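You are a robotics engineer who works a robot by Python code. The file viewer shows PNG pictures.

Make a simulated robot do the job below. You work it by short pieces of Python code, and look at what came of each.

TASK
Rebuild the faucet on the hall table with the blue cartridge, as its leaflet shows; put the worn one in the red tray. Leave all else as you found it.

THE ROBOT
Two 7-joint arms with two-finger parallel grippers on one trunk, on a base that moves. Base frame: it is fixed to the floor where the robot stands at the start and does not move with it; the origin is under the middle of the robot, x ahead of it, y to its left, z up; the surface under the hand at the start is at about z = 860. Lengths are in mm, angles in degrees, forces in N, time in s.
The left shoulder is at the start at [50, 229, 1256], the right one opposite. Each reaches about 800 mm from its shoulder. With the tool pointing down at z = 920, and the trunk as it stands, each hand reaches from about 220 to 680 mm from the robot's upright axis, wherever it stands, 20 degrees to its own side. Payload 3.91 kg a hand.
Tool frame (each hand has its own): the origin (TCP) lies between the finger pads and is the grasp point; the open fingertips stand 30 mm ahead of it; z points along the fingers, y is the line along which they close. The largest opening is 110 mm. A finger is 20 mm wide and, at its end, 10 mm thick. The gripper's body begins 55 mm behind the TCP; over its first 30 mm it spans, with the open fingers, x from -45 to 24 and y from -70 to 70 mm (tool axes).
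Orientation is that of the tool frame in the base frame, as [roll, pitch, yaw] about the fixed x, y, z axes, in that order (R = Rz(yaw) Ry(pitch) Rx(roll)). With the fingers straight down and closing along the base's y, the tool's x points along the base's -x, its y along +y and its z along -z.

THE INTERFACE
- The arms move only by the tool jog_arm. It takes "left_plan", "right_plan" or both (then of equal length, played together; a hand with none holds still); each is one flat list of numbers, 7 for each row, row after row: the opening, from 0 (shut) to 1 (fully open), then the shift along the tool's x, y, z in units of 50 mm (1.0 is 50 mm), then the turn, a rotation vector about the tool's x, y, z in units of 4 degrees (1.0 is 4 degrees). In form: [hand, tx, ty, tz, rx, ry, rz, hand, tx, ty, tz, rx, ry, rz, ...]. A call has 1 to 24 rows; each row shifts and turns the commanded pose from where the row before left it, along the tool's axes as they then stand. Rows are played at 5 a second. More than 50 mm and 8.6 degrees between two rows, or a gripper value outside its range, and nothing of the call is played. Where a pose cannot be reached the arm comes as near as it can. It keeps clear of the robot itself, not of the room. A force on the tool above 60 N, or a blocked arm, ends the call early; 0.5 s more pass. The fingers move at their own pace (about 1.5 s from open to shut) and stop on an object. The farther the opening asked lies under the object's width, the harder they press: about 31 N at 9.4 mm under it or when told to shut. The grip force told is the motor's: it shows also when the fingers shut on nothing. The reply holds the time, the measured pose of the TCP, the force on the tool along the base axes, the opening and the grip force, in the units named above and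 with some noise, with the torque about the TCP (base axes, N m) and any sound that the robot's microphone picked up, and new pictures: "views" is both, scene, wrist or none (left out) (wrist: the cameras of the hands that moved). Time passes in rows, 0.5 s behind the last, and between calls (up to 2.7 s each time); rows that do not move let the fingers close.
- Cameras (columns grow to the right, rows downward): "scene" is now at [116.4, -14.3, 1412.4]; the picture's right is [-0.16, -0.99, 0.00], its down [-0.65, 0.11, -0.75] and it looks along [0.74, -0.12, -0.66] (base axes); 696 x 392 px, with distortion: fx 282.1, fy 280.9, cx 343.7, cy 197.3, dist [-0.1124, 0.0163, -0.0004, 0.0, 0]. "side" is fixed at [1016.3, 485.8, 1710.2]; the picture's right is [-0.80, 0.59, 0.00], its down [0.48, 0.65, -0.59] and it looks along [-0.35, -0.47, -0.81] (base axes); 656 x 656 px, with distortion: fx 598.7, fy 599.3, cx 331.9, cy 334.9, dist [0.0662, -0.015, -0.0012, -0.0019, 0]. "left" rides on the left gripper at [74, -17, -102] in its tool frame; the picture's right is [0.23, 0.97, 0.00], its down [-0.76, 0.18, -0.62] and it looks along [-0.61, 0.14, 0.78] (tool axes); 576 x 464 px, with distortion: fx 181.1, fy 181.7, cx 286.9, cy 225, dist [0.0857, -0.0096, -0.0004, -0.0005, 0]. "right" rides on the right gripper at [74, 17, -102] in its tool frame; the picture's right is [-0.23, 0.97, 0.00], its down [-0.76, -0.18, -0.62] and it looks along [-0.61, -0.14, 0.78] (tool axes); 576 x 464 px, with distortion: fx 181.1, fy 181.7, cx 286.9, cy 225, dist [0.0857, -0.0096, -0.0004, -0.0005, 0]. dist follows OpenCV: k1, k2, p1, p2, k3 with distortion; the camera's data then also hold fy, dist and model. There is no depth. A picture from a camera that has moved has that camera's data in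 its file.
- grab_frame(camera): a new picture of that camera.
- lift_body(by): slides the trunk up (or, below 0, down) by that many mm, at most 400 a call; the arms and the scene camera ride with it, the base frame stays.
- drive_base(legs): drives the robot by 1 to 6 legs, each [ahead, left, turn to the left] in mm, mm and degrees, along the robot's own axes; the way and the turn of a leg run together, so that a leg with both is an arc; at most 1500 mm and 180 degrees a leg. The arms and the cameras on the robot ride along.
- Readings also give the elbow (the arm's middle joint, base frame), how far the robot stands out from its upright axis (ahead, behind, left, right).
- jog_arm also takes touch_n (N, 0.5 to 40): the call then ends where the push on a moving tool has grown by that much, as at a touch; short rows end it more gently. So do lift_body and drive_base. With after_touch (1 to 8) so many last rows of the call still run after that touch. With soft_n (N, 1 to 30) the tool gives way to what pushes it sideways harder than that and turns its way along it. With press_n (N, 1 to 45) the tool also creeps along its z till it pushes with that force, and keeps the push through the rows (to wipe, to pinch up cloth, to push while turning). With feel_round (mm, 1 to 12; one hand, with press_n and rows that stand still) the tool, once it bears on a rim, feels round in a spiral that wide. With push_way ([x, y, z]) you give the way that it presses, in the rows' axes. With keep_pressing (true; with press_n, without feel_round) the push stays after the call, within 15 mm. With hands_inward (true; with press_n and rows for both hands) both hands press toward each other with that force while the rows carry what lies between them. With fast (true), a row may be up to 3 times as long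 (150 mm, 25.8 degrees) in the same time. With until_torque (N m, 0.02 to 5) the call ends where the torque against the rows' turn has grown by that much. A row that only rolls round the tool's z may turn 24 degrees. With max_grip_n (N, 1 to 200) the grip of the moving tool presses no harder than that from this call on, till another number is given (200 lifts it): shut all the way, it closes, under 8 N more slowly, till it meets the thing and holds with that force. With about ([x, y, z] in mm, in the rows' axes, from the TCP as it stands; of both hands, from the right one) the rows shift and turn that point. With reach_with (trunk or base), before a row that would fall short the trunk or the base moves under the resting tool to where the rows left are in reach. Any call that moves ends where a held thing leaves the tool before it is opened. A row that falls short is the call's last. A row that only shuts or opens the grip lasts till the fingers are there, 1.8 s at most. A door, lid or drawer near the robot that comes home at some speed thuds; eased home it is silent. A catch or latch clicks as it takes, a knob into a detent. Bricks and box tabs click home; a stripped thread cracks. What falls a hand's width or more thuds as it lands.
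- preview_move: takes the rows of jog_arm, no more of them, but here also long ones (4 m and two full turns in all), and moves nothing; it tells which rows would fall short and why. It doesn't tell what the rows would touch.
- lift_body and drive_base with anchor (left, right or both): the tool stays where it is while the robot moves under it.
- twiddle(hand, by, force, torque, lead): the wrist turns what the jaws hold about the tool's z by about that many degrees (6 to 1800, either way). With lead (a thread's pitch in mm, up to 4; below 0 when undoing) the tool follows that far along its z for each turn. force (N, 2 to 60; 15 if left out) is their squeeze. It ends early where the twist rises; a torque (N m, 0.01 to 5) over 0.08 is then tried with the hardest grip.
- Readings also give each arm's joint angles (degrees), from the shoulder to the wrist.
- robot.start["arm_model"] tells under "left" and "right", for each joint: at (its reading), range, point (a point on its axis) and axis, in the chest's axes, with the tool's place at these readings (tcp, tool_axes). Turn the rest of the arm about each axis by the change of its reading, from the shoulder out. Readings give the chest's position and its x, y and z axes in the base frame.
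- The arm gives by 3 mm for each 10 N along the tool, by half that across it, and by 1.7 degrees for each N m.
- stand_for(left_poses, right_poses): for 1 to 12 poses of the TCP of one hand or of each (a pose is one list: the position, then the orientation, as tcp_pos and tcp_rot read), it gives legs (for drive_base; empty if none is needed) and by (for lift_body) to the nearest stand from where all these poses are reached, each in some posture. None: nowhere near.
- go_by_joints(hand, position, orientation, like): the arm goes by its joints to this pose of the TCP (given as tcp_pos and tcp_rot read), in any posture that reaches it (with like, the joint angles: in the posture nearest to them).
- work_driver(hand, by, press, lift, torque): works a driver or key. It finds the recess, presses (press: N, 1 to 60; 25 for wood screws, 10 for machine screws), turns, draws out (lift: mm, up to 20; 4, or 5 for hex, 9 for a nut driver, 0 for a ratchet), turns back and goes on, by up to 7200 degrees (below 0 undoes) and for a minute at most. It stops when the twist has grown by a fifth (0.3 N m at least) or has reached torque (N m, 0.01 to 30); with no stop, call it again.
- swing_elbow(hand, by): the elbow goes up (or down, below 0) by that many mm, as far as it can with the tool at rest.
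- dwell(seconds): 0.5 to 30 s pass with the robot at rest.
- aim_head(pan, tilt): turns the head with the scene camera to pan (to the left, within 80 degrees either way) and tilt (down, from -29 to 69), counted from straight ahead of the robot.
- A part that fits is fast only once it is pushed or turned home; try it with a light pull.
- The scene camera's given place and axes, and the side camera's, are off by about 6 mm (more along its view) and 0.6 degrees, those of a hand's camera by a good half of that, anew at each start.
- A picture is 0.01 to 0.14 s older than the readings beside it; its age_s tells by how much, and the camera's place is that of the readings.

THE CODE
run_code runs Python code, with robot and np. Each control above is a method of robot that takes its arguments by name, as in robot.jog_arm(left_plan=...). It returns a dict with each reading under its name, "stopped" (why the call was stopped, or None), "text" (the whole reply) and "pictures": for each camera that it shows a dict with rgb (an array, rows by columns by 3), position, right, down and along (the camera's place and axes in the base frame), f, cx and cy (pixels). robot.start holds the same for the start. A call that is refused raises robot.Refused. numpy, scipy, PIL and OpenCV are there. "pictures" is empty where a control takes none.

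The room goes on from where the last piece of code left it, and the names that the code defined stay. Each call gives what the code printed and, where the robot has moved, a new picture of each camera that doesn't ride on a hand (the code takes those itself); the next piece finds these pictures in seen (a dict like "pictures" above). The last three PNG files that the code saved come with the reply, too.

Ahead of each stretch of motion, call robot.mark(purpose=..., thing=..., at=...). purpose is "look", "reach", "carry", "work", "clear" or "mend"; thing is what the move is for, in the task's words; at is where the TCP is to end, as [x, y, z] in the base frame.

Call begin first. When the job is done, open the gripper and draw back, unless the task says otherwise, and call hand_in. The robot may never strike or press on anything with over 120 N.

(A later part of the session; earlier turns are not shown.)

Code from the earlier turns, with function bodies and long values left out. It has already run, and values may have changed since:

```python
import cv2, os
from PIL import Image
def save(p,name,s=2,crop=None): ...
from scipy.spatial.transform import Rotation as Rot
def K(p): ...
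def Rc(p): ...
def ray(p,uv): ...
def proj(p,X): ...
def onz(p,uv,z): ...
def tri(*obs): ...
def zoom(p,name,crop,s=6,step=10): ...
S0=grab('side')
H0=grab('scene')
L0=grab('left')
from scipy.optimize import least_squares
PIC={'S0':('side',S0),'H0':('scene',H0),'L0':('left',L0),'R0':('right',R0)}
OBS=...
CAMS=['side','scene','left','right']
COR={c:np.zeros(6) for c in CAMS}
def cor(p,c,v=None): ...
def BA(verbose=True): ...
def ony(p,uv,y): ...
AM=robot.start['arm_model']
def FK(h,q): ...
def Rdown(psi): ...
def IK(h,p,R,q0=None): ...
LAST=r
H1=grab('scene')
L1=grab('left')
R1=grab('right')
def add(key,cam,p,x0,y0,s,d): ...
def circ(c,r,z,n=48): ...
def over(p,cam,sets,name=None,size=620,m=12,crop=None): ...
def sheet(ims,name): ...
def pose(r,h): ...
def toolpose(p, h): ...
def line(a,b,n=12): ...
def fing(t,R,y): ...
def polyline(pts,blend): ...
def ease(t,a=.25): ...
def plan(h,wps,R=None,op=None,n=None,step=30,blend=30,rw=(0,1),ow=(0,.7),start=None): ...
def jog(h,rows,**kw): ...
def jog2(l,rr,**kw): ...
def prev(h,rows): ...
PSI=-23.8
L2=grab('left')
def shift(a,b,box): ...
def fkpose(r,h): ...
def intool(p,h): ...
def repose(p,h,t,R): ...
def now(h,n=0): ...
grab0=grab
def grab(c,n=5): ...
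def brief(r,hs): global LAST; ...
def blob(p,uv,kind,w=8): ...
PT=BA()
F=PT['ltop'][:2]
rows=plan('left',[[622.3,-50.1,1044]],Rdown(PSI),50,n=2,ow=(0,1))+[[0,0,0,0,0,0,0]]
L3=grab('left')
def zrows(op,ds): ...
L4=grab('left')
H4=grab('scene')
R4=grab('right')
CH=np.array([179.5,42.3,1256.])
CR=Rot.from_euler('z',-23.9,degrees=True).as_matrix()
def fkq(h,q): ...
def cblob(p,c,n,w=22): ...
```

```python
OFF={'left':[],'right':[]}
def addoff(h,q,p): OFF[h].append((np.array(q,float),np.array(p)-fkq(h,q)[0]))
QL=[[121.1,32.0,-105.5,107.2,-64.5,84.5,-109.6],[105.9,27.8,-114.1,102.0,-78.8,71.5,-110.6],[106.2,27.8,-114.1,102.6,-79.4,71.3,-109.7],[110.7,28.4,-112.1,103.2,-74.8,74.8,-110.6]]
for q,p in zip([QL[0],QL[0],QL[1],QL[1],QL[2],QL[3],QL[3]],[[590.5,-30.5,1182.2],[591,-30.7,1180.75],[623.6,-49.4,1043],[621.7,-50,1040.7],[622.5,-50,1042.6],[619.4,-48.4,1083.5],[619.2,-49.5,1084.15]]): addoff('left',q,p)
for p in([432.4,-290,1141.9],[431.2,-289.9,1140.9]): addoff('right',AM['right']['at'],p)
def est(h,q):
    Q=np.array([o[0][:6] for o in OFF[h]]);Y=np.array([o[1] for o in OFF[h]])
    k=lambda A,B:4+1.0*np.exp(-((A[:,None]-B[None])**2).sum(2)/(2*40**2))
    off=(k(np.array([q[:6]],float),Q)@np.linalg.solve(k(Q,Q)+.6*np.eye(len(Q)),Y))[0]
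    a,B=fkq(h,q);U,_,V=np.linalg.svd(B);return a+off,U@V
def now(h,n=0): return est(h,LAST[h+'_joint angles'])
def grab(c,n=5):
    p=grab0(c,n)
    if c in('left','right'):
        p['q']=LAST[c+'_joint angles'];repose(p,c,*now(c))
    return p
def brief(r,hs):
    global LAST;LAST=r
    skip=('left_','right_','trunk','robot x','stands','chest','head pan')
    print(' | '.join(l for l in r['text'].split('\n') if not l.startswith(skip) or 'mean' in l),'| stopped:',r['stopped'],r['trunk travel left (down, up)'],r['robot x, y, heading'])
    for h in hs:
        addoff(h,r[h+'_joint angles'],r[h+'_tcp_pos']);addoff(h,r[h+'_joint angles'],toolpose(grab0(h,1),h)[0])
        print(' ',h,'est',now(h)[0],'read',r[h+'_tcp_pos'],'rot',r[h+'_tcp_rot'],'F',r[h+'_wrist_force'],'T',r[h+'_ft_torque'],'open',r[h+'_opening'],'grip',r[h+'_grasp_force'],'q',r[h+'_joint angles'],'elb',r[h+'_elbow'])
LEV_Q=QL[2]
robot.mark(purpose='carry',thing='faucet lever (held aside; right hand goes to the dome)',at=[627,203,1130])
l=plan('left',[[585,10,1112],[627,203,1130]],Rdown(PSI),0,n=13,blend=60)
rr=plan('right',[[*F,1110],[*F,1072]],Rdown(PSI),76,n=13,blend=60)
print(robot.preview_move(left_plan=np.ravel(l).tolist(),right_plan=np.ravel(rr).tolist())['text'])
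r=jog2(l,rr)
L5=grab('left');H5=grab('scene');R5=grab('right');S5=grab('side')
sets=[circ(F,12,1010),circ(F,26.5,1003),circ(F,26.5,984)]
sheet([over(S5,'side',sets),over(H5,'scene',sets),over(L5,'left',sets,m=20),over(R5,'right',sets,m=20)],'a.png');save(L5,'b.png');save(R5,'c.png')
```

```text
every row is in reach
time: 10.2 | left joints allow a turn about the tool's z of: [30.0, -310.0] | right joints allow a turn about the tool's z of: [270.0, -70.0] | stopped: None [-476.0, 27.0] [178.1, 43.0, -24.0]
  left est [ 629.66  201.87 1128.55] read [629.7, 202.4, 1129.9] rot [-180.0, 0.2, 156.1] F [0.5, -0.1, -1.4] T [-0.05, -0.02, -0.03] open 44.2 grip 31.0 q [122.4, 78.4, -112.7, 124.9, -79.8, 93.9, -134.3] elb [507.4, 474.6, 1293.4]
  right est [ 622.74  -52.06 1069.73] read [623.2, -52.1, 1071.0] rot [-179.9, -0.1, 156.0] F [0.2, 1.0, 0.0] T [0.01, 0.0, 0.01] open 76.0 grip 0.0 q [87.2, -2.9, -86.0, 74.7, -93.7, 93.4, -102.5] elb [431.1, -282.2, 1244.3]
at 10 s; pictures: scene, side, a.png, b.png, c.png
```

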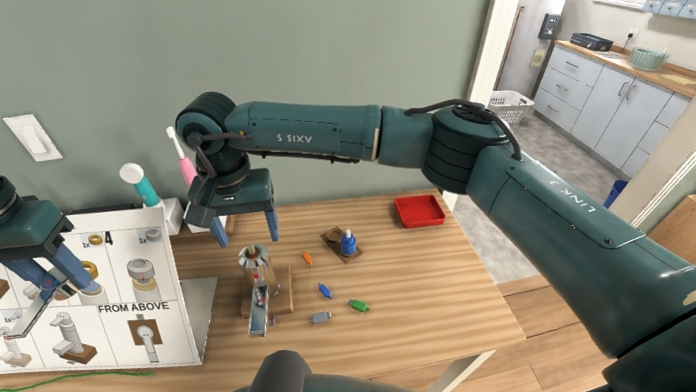

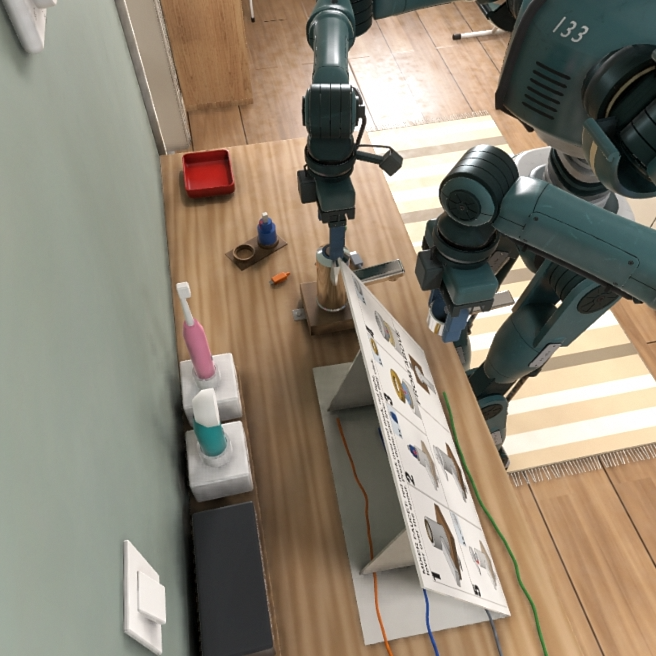

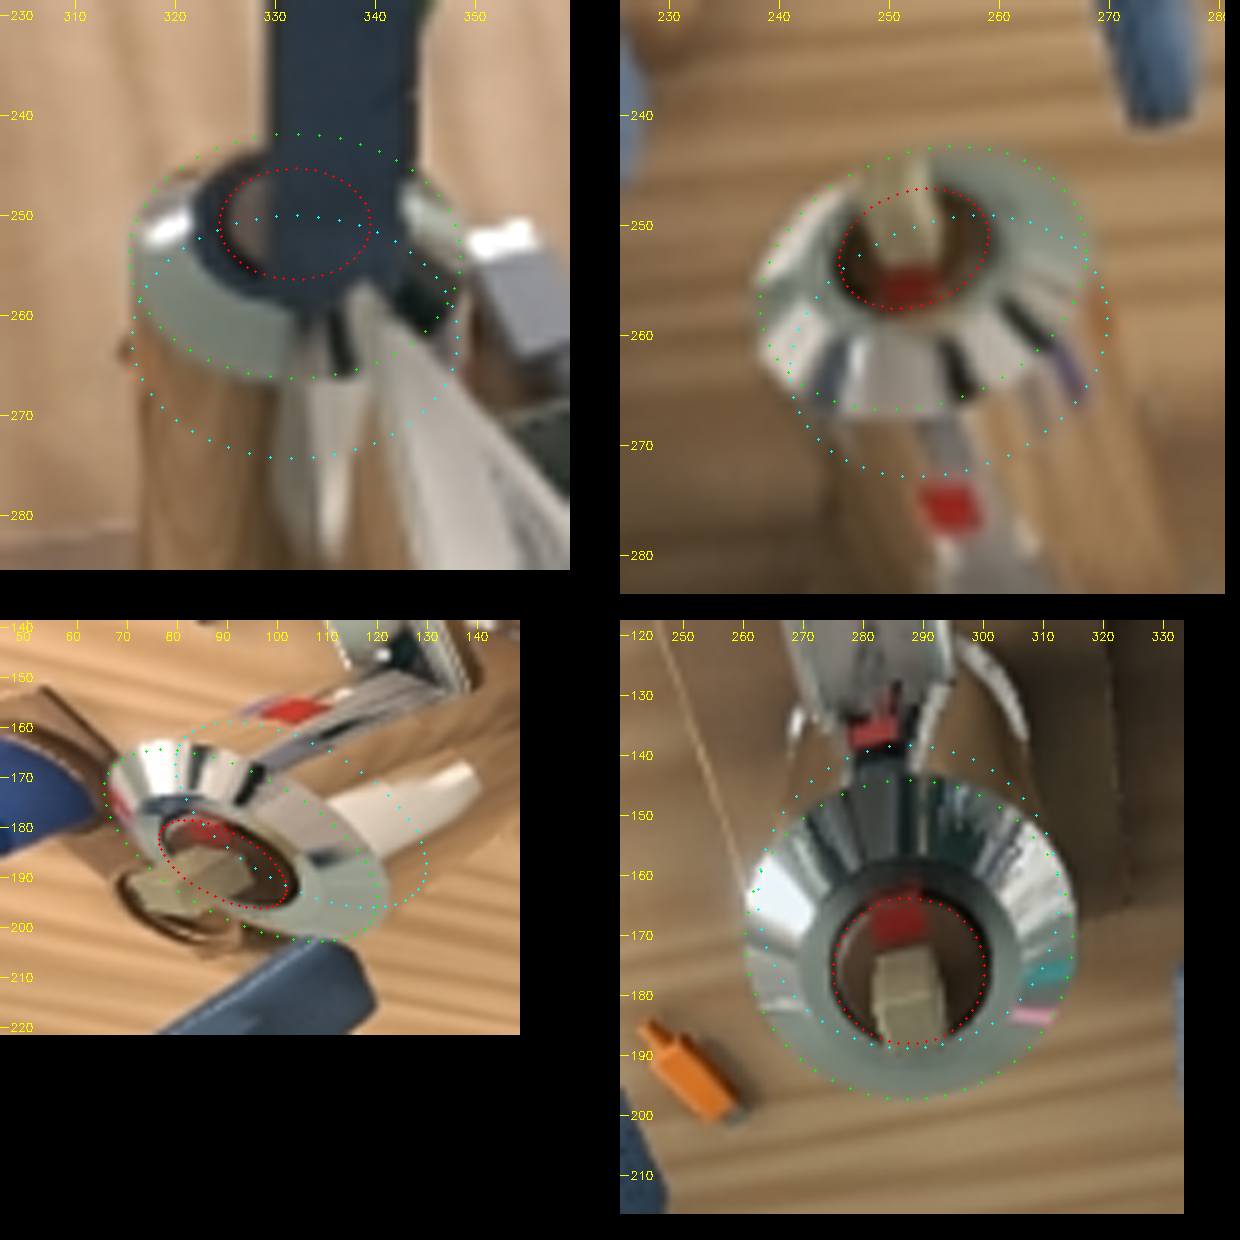

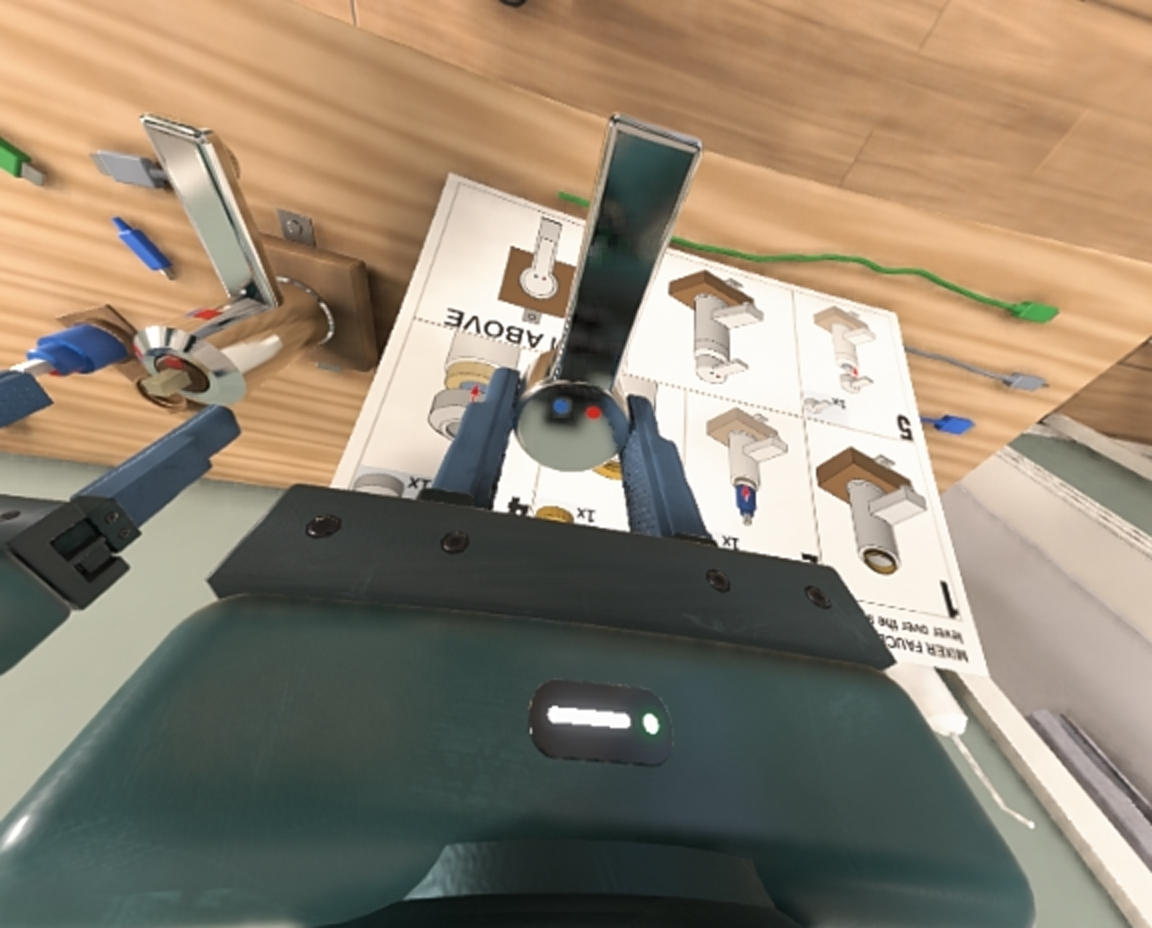

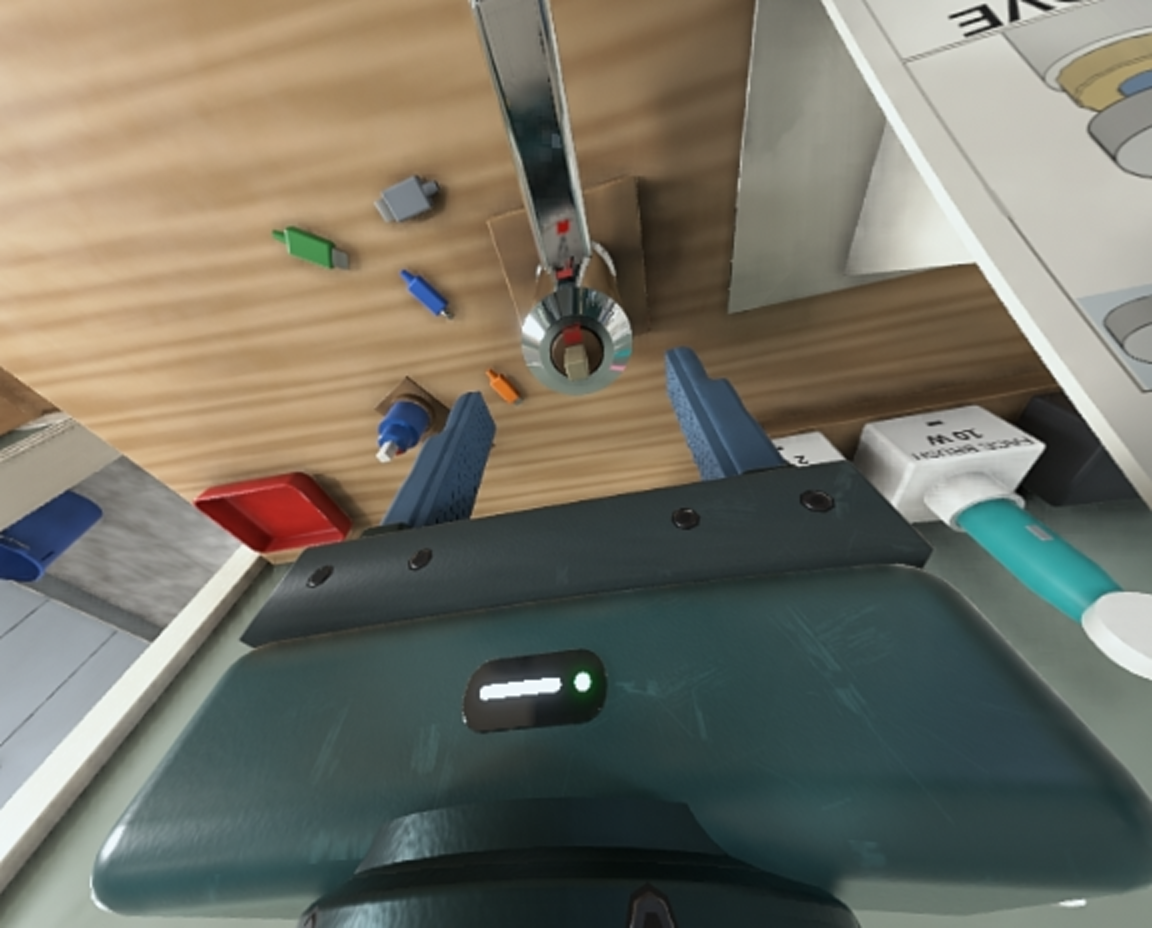

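```python
Sc=cor(S0,'side')
TR=tri((Sc,(340,259)),(cor(H1,'scene'),(161.5,206)),(cor(H0,'scene'),(270,126)))[0];BR=tri((Sc,(422,347)),(cor(H1,'scene'),(201,364)),(cor(L5,'left'),(224,86.5)))[0];TL=tri((Sc,(422,586)),(cor(H0,'scene'),(133,110)),(cor(L5,'left'),(494,337)))[0]
print(TR,BR,TL)
ex=(TR-TL)/np.linalg.norm(TR-TL);ey=BR-TR;ey-=ex*(ey@ex);ey/=np.linalg.norm(ey)
def rect(p,c,x0,x1,y0,y1,s):
    xs,ys=np.meshgrid(np.arange(x0,x1,1/s),np.arange(y0,y1,1/s));X=TL+xs[...,None]*ex+ys[...,None]*ey
    uv=proj(cor(p,c),X.reshape(-1,3)).reshape(*xs.shape,2).astype(np.float32);return cv2.remap(p['rgb'],uv[...,0],uv[...,1],cv2.INTER_CUBIC)
Image.fromarray(np.hstack([rect(L5,'left',130,250,160,310,5),rect(L5,'left',0,120,25,175,5)])).save('a.png')
Image.fromarray(rect(L4,'left',190,420,20,180,5)).save('b.png')
```

```text
[ 685.7   50.9 1121.7] [550.8 113.9 866.1] [ 868.4  424.4 1120.9]
at 10 s; pictures: a.png, b.png
```

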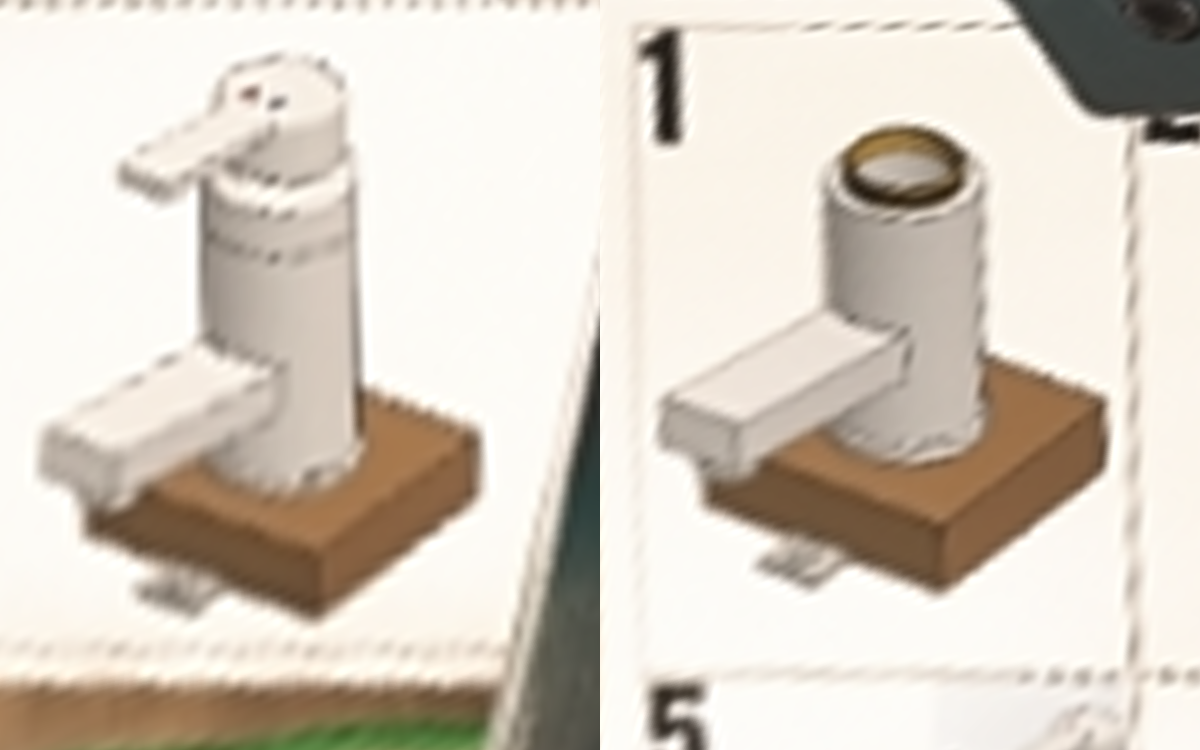

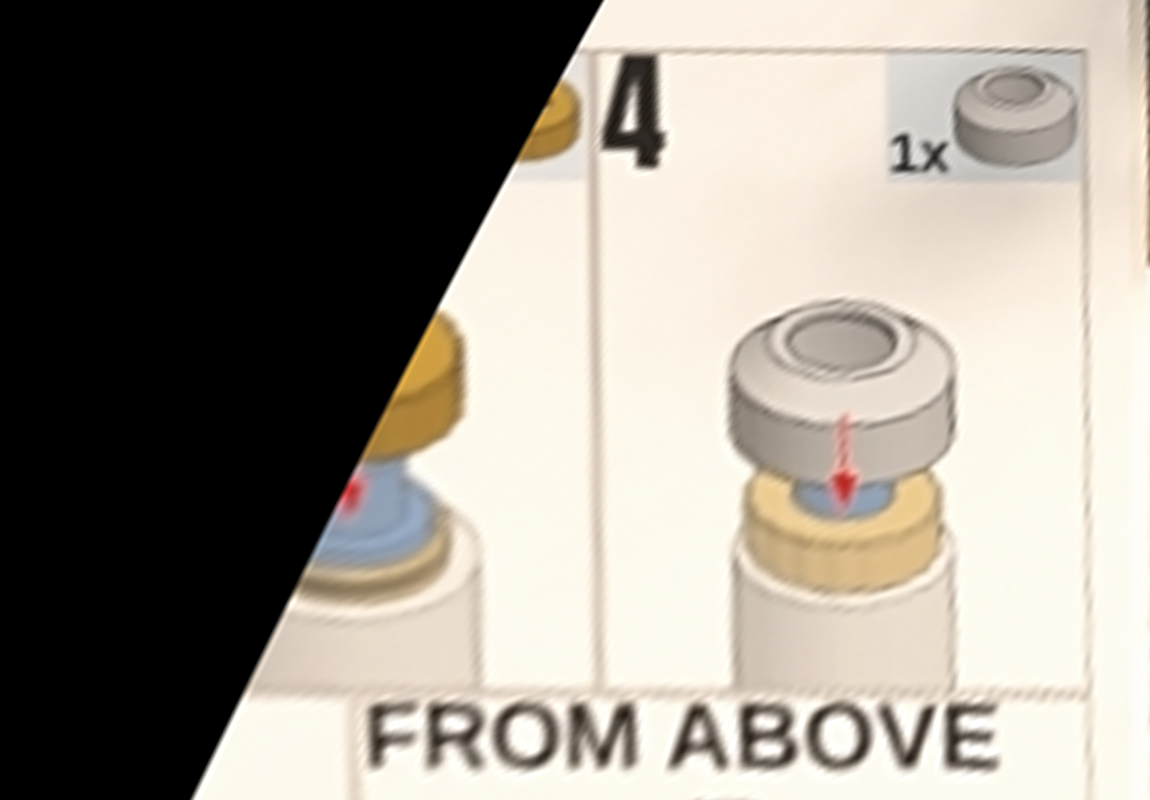

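```python
robot.mark(purpose='reach',thing='dome',at=[*F,1020])
r=jog('right',plan('right',[[621.8,-50.2,1020]],Rdown(PSI),66,n=4))
R6=grab('right');L6=grab('left');H6=grab('scene');S6=grab('side')
def look4(sets,name='a.png',m=15):
    global CUR
    CUR={c:grab(c) for c in CAMS}
    sheet([over(CUR[c],c,sets,m=m) for c in CAMS],name);return CUR
def fings(h='right'):
    o=LAST[h+'_opening']/2;return np.vstack([fing(*now(h),o)[np.r_[0:22,37:47]],fing(*now(h),-o)[np.r_[0:22,37:47]]])
C6=look4([circ(F,12,1010),circ(F,26.5,1003),circ(F,26.5,986),fings()])
```

```text
time: 11.5 | right joints allow a turn about the tool's z of: [290.0, -70.0] | stopped: None [-476.0, 27.0] [178.1, 43.0, -24.0]
  right est [ 621.54  -49.45 1022.23] read [622.1, -49.4, 1023.3] rot [179.8, 0.3, 156.3] F [-0.7, -0.1, -0.5] T [0.03, 0.01, 0.0] open 65.8 grip 0.1 q [83.0, -2.9, -89.6, 74.7, -97.2, 88.8, -102.6] elb [429.2, -281.3, 1223.1]
at 11 s; pictures: scene, side, a.png
```

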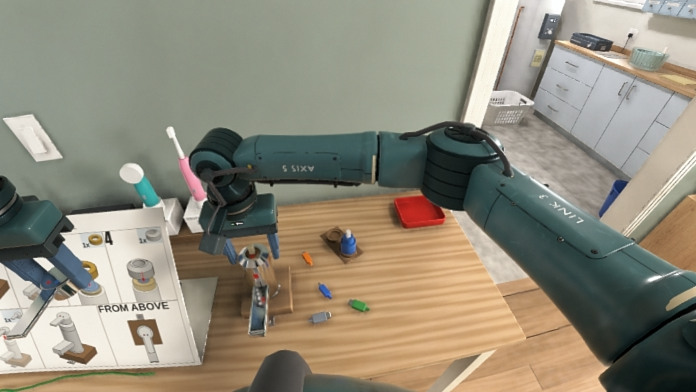

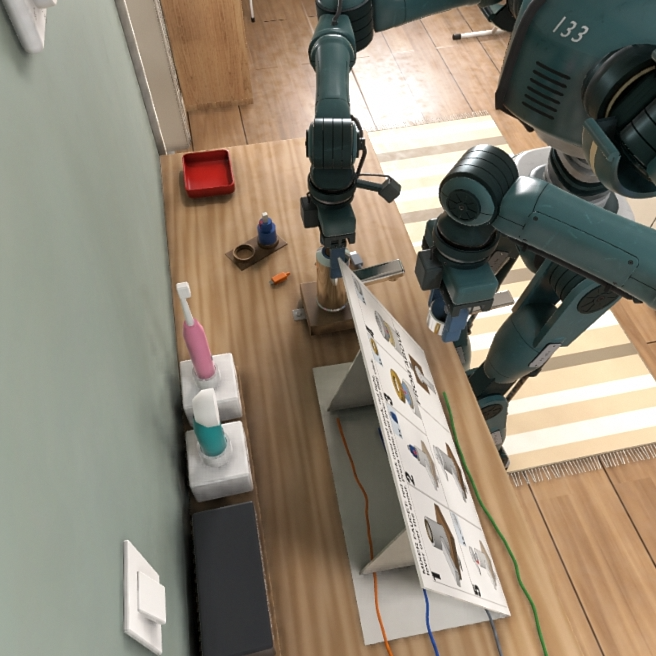

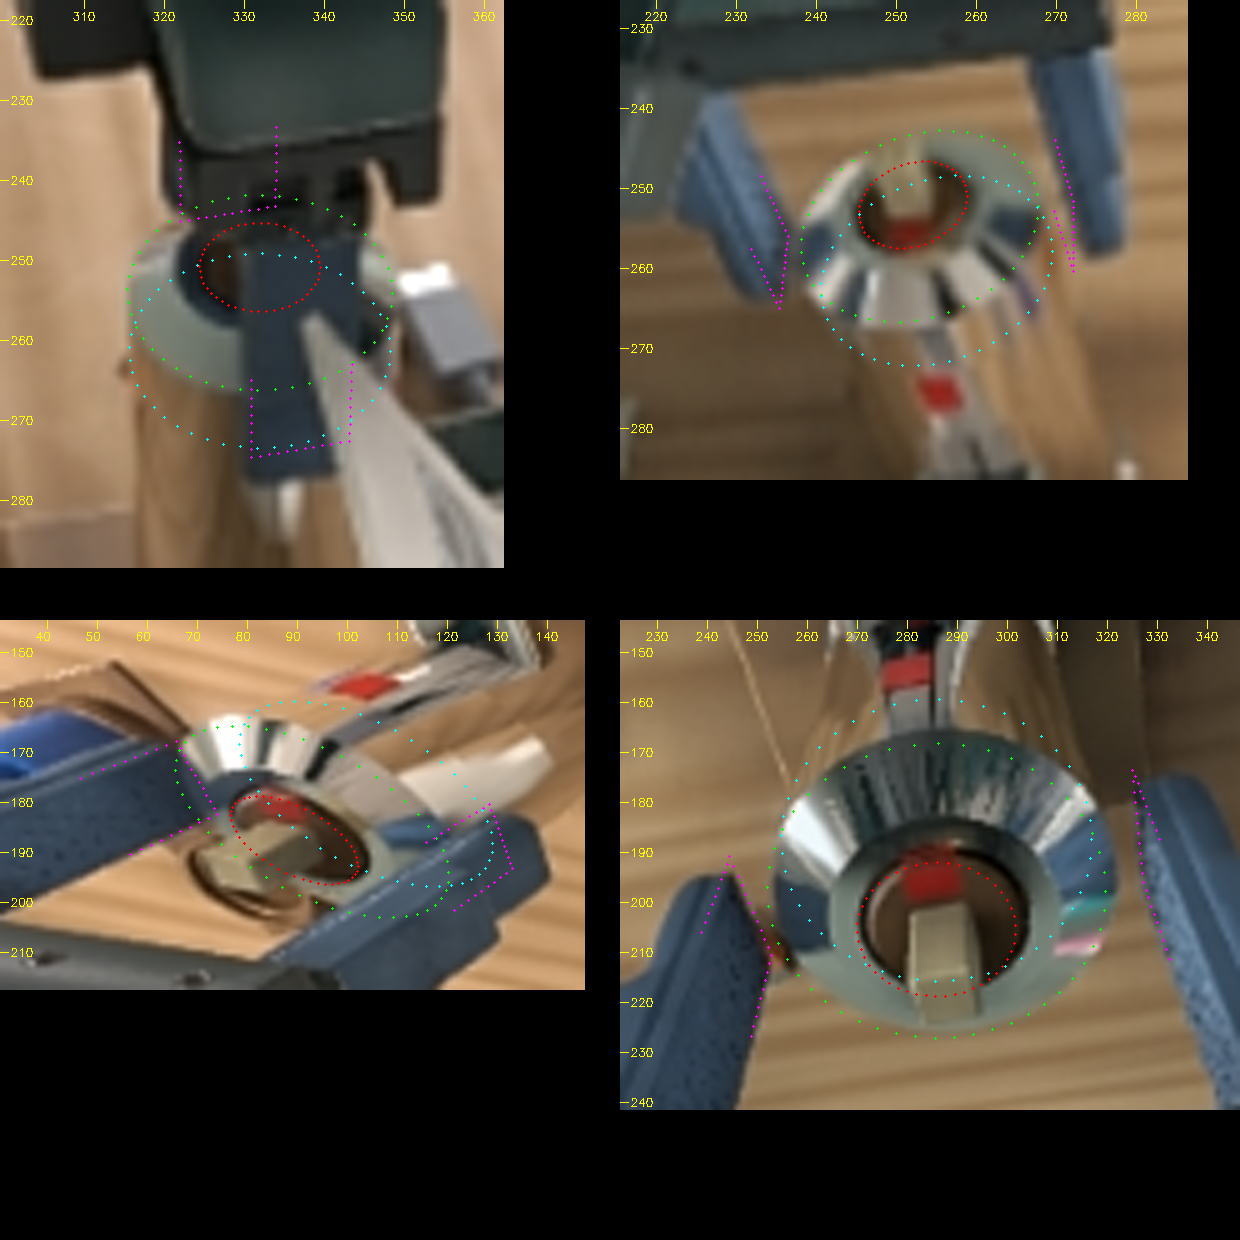

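```python
PIC.update(R5=('right',R5),R6=('right',R6),L5=('left',L5),H5=('scene',H5))
OBS['dome']={k:tuple(proj(cor(PIC[k][1],PIC[k][0]),[*F,1003])[0]+d) for k,d in dict(R5=(0,-1.1),R6=(.9,-2.4),L5=(0,-.9),H5=(.1,.5),S0=(0,.2),R1=(0,-.2)).items()}
OBS['mark'].update(R5=blob(R5,(282,136),'r'),R6=blob(R6,(280,154),'r'),L5=blob(L5,(103,157),'r'))
OBS['bFR'].update(R5=(244.5,112.5));OBS['bFL'].update(R5=(318,90));OBS['gray'].update(R5=(202.5,100));OBS['green'].update(R5=(153.5,123.5));OBS['bplug'].update(R5=(213,147.5));OBS['orange'].update(R5=(251.5,194));OBS['stem'].update(R5=(191.5,227));OBS['h2'].update(R5=(203.3,187.7));OBS['h3'].update(R5=(187.3,204))
L1['q']=QL[0];L2['q']=QL[1];L3['q']=QL[2];L4['q']=QL[3];R1['q']=AM['right']['at']
# finger tips' far corner, seen by each hand's own camera (tool frame)
TOOLOBS=[('left',[-9.3,-55,29.3],(217.3,196.5)),('left',[-9.3,55,29.3],(341.8,221.3)),('right',[-9.3,-55,29.3],(230.2,216.7)),('right',[-9.3,55,29.3],(354.4,191.7))]
def BA(verbose=True):
    for k,(c,p) in PIC.items():
        if 'q' in p: repose(p,c,*est(c,p['q']))
    names=[n for n in OBS if len(OBS[n])>1];keys=list(PIC)
    X0=np.array([tri(*[(cor(PIC[k][1],PIC[k][0]),uv) for k,uv in OBS[n].items()])[0] for n in names]);N=24+6*len(keys)
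    sig={'side':[3,3,5,.35,.35,.35],'scene':[3,3,5,.35,.35,.35],'left':[1.8,1.8,3,.2,.2,.2],'right':[1.8,1.8,3,.2,.2,.2]}
    def f(x):
        cs={c:x[6*i:6*i+6] for i,c in enumerate(CAMS)};X=x[N:].reshape(-1,3);E=x[24:N].reshape(-1,6)
        r=[cs[c]/np.array(sig[c]) for c in CAMS]
        for j,(k,(c,p)) in enumerate(PIC.items()):
            r.append(E[j]/np.array([.5,.5,.5,.08,.08,.08])/(1 if 'q' in p else 1.6))
            idx=[i for i,n in enumerate(names) if k in OBS[n]]
            if idx: r.append(((proj(cor(p,c,cs[c]+E[j]),X[idx])-np.array([OBS[names[i]][k] for i in idx]))/.4).ravel())
        for h,Xt,uv in TOOLOBS: r.append((proj(cor(intool(L0,h),h,cs[h]),Xt)[0]-uv)/.7)
        return np.concatenate(r)
    s=least_squares(f,np.r_[np.concatenate([COR[c] for c in CAMS]),np.zeros(N-24),X0.ravel()],loss='soft_l1',f_scale=2,max_nfev=25)
    for i,c in enumerate(CAMS): COR[c]=s.x[6*i:6*i+6]
    PT={n:s.x[N:].reshape(-1,3)[i] for i,n in enumerate(names)}
    if verbose:
        print(COR)
        for i,n in enumerate(names): print(n,PT[n],{k:round(float(np.linalg.norm(proj(cor(PIC[k][1],PIC[k][0]),PT[n])[0]-uv)),1) for k,uv in OBS[n].items()})
    return PT
PT=BA();print(now('right')[0])
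```

```text
{'side': array([-0.61,  0.43, -0.18,  0.35, -0.04,  0.29]), 'scene': array([ 1.77,  1.32,  2.83,  0.67, -0.02, -0.24]), 'left': array([ 1.61, -2.08, -2.41, -0.06,  0.16,  0.1 ]), 'right': array([ 0.68,  1.81, -2.67,  0.06,  0.05,  0.05])}
red [ 614.14  -39.56 1035.86] {'S0': 0.4, 'H0': 0.0, 'L0': 0.3, 'H1': 0.5, 'L1': 0.3, 'L2': 0.0}
blue [ 609.29  -50.46 1036.11] {'S0': 0.5, 'H0': 0.1, 'H1': 0.5, 'L1': 0.3, 'L2': 0.0}
ltop [ 621.25  -49.32 1034.17] {'S0': 0.4, 'H0': 0.0, 'H1': 0.4, 'L1': 0.4}
ltipR [ 540.27  -24.92 1040.39] {'S0': 0.5, 'H0': 0.5, 'H1': 0.2, 'L1': 0.2}
ltipL [ 549.07   -6.09 1039.54] {'S0': 0.6, 'H0': 0.5, 'H1': 0.4, 'L1': 0.5}
spR [505.13 -13.19 948.13] {'S0': 0.6, 'H0': 0.2, 'L1': 0.7}
spL [515.1   12.56 946.73] {'S0': 0.5, 'H0': 0.1, 'L1': 0.4}
bBR [ 645.02 -113.81  884.17] {'S0': 0.5, 'H0': 0.1, 'R0': 0.6, 'H1': 0.5, 'L1': 0.6, 'R1': 0.5}
bFR [556.74 -74.46 883.12] {'H0': 0.8, 'R0': 0.7, 'H1': 0.4, 'L1': 0.8, 'R1': 1.1, 'R5': 2.0}
bFRb [556.41 -75.2  857.85] {'H0': 0.4, 'R0': 0.7, 'H1': 0.3, 'L1': 1.1, 'R1': 0.1}
stem [ 623.9  -257.27  931.27] {'S0': 0.9, 'L0': 0.7, 'H1': 0.6, 'L1': 0.5, 'R1': 0.5, 'R5': 0.8}
orange [ 658.53 -164.43  864.63] {'S0': 0.5, 'H0': 0.2, 'R0': 0.8, 'H1': 0.6, 'L1': 0.3, 'R1': 0.9, 'R5': 0.4}
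bplug [ 562.09 -154.7   864.17] {'H0': 0.2, 'L0': 0.8, 'R0': 0.9, 'H1': 0.3, 'L1': 0.4, 'R1': 0.3, 'R5': 0.4}
gray [ 514.96 -114.53  865.53] {'H0': 0.6, 'R0': 0.7, 'H1': 0.5, 'L1': 0.4, 'R1': 0.7, 'R5': 1.0}
green [ 492.4  -195.99  865.67] {'H0': 0.3, 'R0': 1.0, 'H1': 0.6, 'L1': 0.9, 'R1': 0.1, 'R5': 0.5}
h1 [ 703.64 -224.9   857.73] {'S0': 0.4, 'H0': 0.3, 'L0': 0.3, 'H1': 0.6, 'L1': 0.4}
h2 [ 596.28 -231.65  858.08] {'S0': 0.6, 'H0': 0.4, 'L0': 0.3, 'R0': 0.7, 'H1': 0.4, 'L1': 0.6, 'R1': 0.5, 'R5': 0.4}
h3 [ 600.41 -285.76  858.66] {'L0': 0.6, 'R0': 0.8, 'H1': 0.5, 'L1': 0.6, 'R1': 0.5, 'R5': 0.1}
ring [ 679.73 -253.84  868.  ] {'S0': 0.5, 'L0': 0.6, 'H1': 0.4}
bFL [598.72  16.07 881.59] {'H1': 0.3, 'L1': 0.7, 'R5': 0.2}
h4 [ 708.44 -278.79  858.33] {'H1': 0.3, 'R1': 0.4, 'S0': 0.5}
mark [596.53 -37.87 972.8 ] {'H1': 0.2, 'R1': 0.7, 'H0': 0.3, 'R5': 0.3, 'R6': 0.5, 'L5': 0.8}
dome [ 620.79  -48.79 1000.81] {'R5': 0.4, 'R6': 0.6, 'L5': 0.6, 'H5': 0.1, 'S0': 0.6, 'R1': 1.1}
[ 621.54  -49.45 1022.23]
at 11 s; pictures: none, as the robot has not moved
```

```python
F=np.array([621.0,-49.0])
robot.mark(purpose='reach',thing='dome',at=[*F,1019])
r=jog('right',zrows(59,[3])+zrows(0,[0]))
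DOME_Q=r['right_joint angles'];RD0=grab('right');LD0=grab('left')
if abs(r['right_opening']-55)<4 and np.linalg.norm(r['right_wrist_force'])<12:
    robot.mark(purpose='work',thing='dome',at=[*F,1075])
    r=jog('right',zrows(0,[-2,-3,-4,-6,-8,-11,-13,-9]))
    RD1=grab('right');LD1=grab('left');HD1=grab('scene')
    sheet([zoom(RD0,None,(230,130,350,250),5),zoom(RD1,None,(230,130,350,250),5),zoom(LD1,None,(30,120,150,240),5),zoom(HD1,None,(220,225,280,285),10)],'a.png')
```

```text
time: 12.8 | right joints allow a turn about the tool's z of: [290.0, -70.0] | stopped: None [-476.0, 27.0] [178.2, 43.0, -24.0]
  right est [ 621.33  -48.8  1018.95] read [621.1, -48.5, 1018.7] rot [179.7, 0.3, 156.3] F [2.3, 2.2, 1.1] T [0.01, -0.01, 0.02] open 53.9 grip 30.8 q [82.7, -2.9, -89.8, 74.7, -97.4, 88.4, -102.5] elb [428.5, -279.6, 1218.3]
time: 14.9 | right joints allow a turn about the tool's z of: [270.0, -70.0] | heard: pop | stopped: None [-476.0, 27.0] [178.1, 43.0, -24.0]
  right est [ 619.96  -48.99 1075.43] read [620.0, -49.7, 1076.2] rot [179.7, 0.3, 156.3] F [-0.3, 0.2, 1.4] T [0.0, 0.03, 0.01] open 53.9 grip 30.9 q [87.9, -2.7, -85.9, 75.9, -93.3, 93.3, -101.9] elb [429.0, -283.6, 1247.5]
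at 15 s; pictures: scene, side, a.png
```

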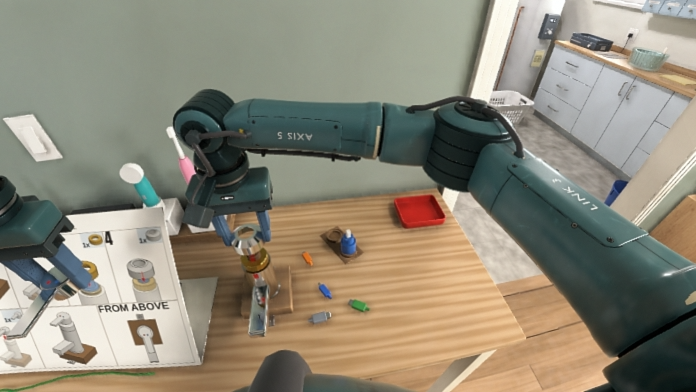

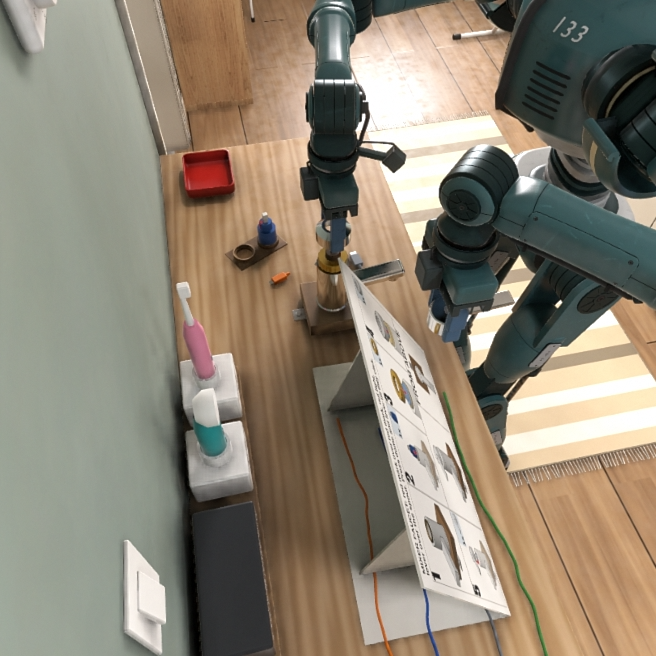

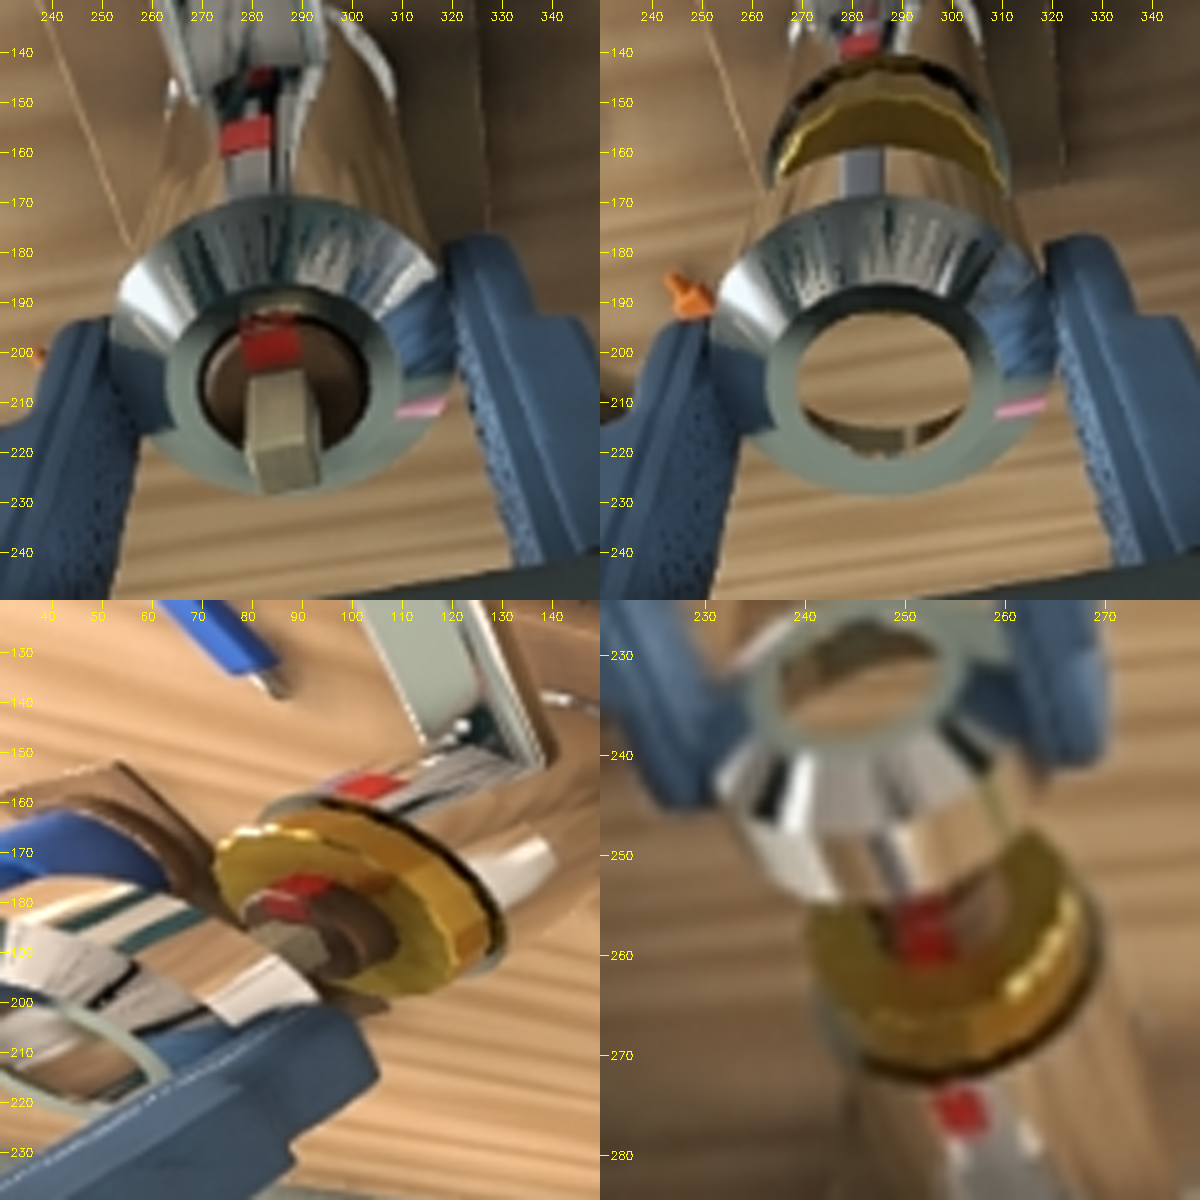

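```python
def AB(a,b): return np.array([.9135*a+.4067*b,-.4067*a+.9135*b])
DP=AB(520,-75);NP=AB(598,-72);print(DP,NP)
rows=plan('right',[[*DP,1075],[*DP,903]],Rdown(PSI),0,step=40,blend=130);print(len(rows),prev('right',rows))
robot.mark(purpose='carry',thing='dome',at=[*DP,894])
r=jog('right',rows)
r=jog('right',zrows(0,[2]*8),touch_n=3)
C7=look4([circ(F,11,1008),circ(F,23.5,997),circ(F,23.5,986),circ(F,27,984)])
zoom(C7['right'],'b.png',(200,120,380,260),5);
```

```text
[ 444.52 -280.  ] [ 516.99 -308.98]
14 every row is in reach
time: 18.1 | right joints allow a turn about the tool's z of: [310.0, -60.0] | stopped: None [-476.0, 27.0] [178.1, 43.0, -24.0]
  right est [ 446.46 -280.94  902.69] read [446.4, -280.1, 903.7] rot [179.9, 0.1, 156.3] F [-0.4, -0.6, -0.6] T [0.01, -0.01, -0.01] open 53.9 grip 30.2 q [67.0, 49.0, -94.9, 114.0, -113.5, 76.2, -111.8] elb [228.7, -468.3, 1173.2]
time: 19.9 | right joints allow a turn about the tool's z of: [320.0, -60.0] | stopped in row 7 (right hand): the force on the tool changed by as much as was asked; the commanded pose now lies on the row's line, as far along as the tool got | stopped: stopped in row 7 (right hand): the force on the tool changed by as much as was asked; the commanded pose now lies on the row's line, as far along as the tool got [-479.0, 24.0] [178.1, 43.0, -24.0]
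  right est [ 446.17 -279.48  894.67] read [446.4, -279.8, 896.1] rot [179.9, 0.2, 156.3] F [0.7, 0.2, 0.0] T [-0.01, 0.03, -0.04] open 53.9 grip 30.6 q [66.1, 48.5, -95.3, 113.2, -114.5, 75.3, -111.6] elb [228.7, -470.1, 1169.4]
at 20 s; pictures: scene, side, a.png, b.png
```

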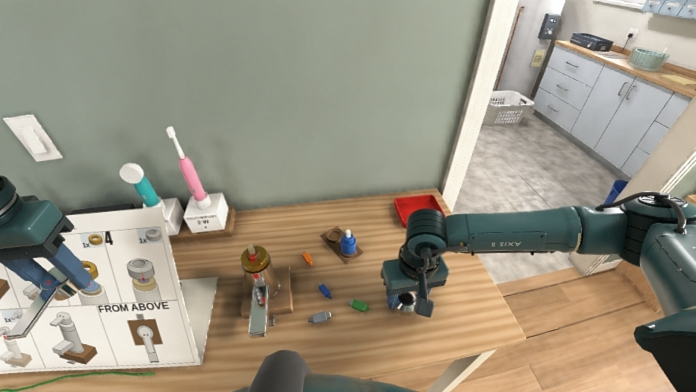

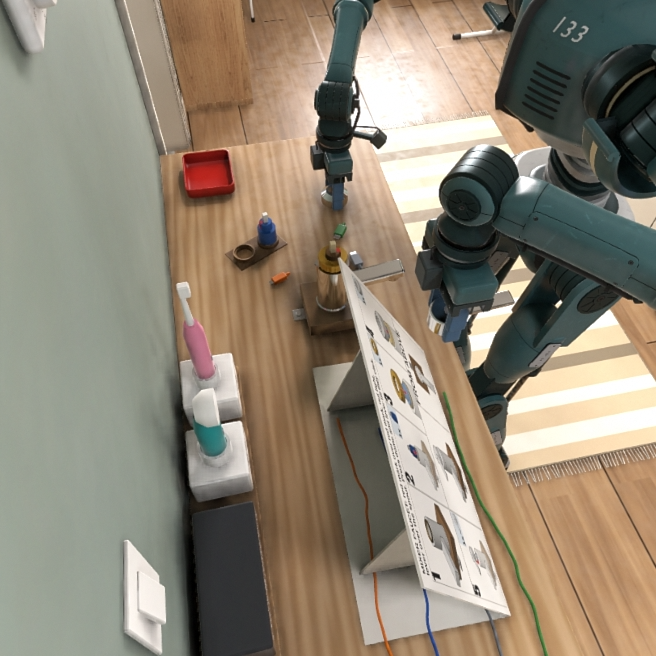

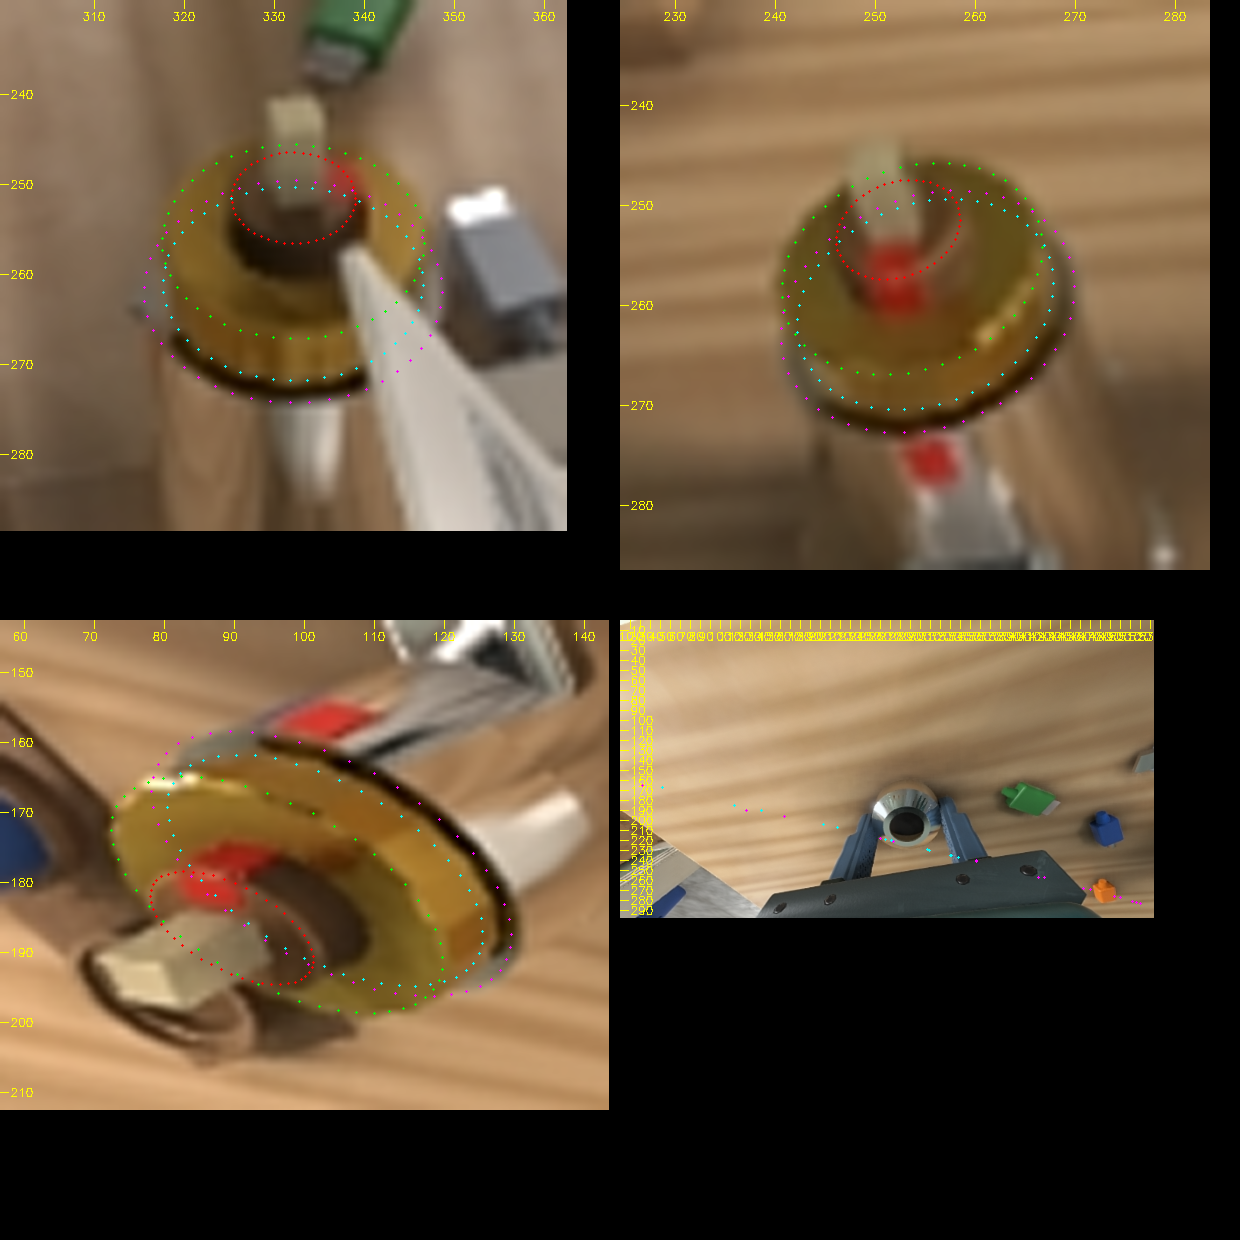

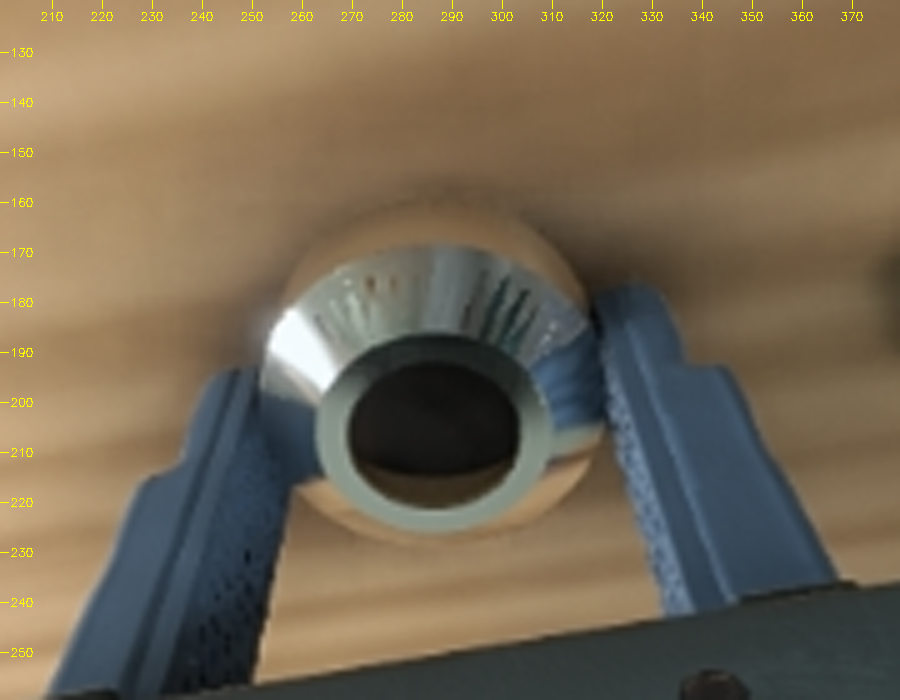

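```python
print(LAST['text']);print(shift(H5,C7['scene'],(295,220,370,300)),shift(L5,C7['left'],(400,150,520,250)),C7['scene']['position'])
```

```text
time: 19.9
left_tcp_pos: [629.6, 202.3, 1129.8]
left_tcp_rot: [-180.0, 0.2, 156.1]
left_wrist_force: [-0.1, -0.4, -0.6]
left_ft_torque: [0.0, 0.01, -0.01]
left_opening: 44.2
left_grasp_force: 31.0
left_joint angles: [122.4, 78.4, -112.7, 124.9, -79.8, 93.9, -134.3]
left_elbow: [507.2, 474.9, 1296.3]
right_tcp_pos: [446.4, -279.8, 896.1]
right_tcp_rot: [179.9, 0.2, 156.3]
right_wrist_force: [0.7, 0.2, 0.0]
right_ft_torque: [-0.01, 0.03, -0.04]
right_opening: 53.9
right_grasp_force: 30.6
right_joint angles: [66.1, 48.5, -95.3, 113.2, -114.5, 75.3, -111.6]
right_elbow: [228.7, -470.1, 1169.4]
right joints allow a turn about the tool's z of: [320.0, -60.0]
trunk travel left (down, up): [-479.0, 24.0]
robot x, y, heading: [178.1, 43.0, -24.0]
stands out: [419.0, 295.0, 594.0, 509.0]
chest position: [181.3, 41.2, 1259.1]
chest axes: [[0.9142, -0.4052, 0.0], [0.4052, 0.9142, 0.0], [0.0, 0.0001, 1.0]]
head pan, tilt: [-9.3, 41.6]
stopped in row 7 (right hand): the force on the tool changed by as much as was asked; the commanded pose now lies on the row's line, as far along as the tool got
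[ 0.19 -0.09] [0.01 0.1 ] [ 280.9  -18.7 1415.1]
at 20 s; pictures: none, as the robot has not moved
```

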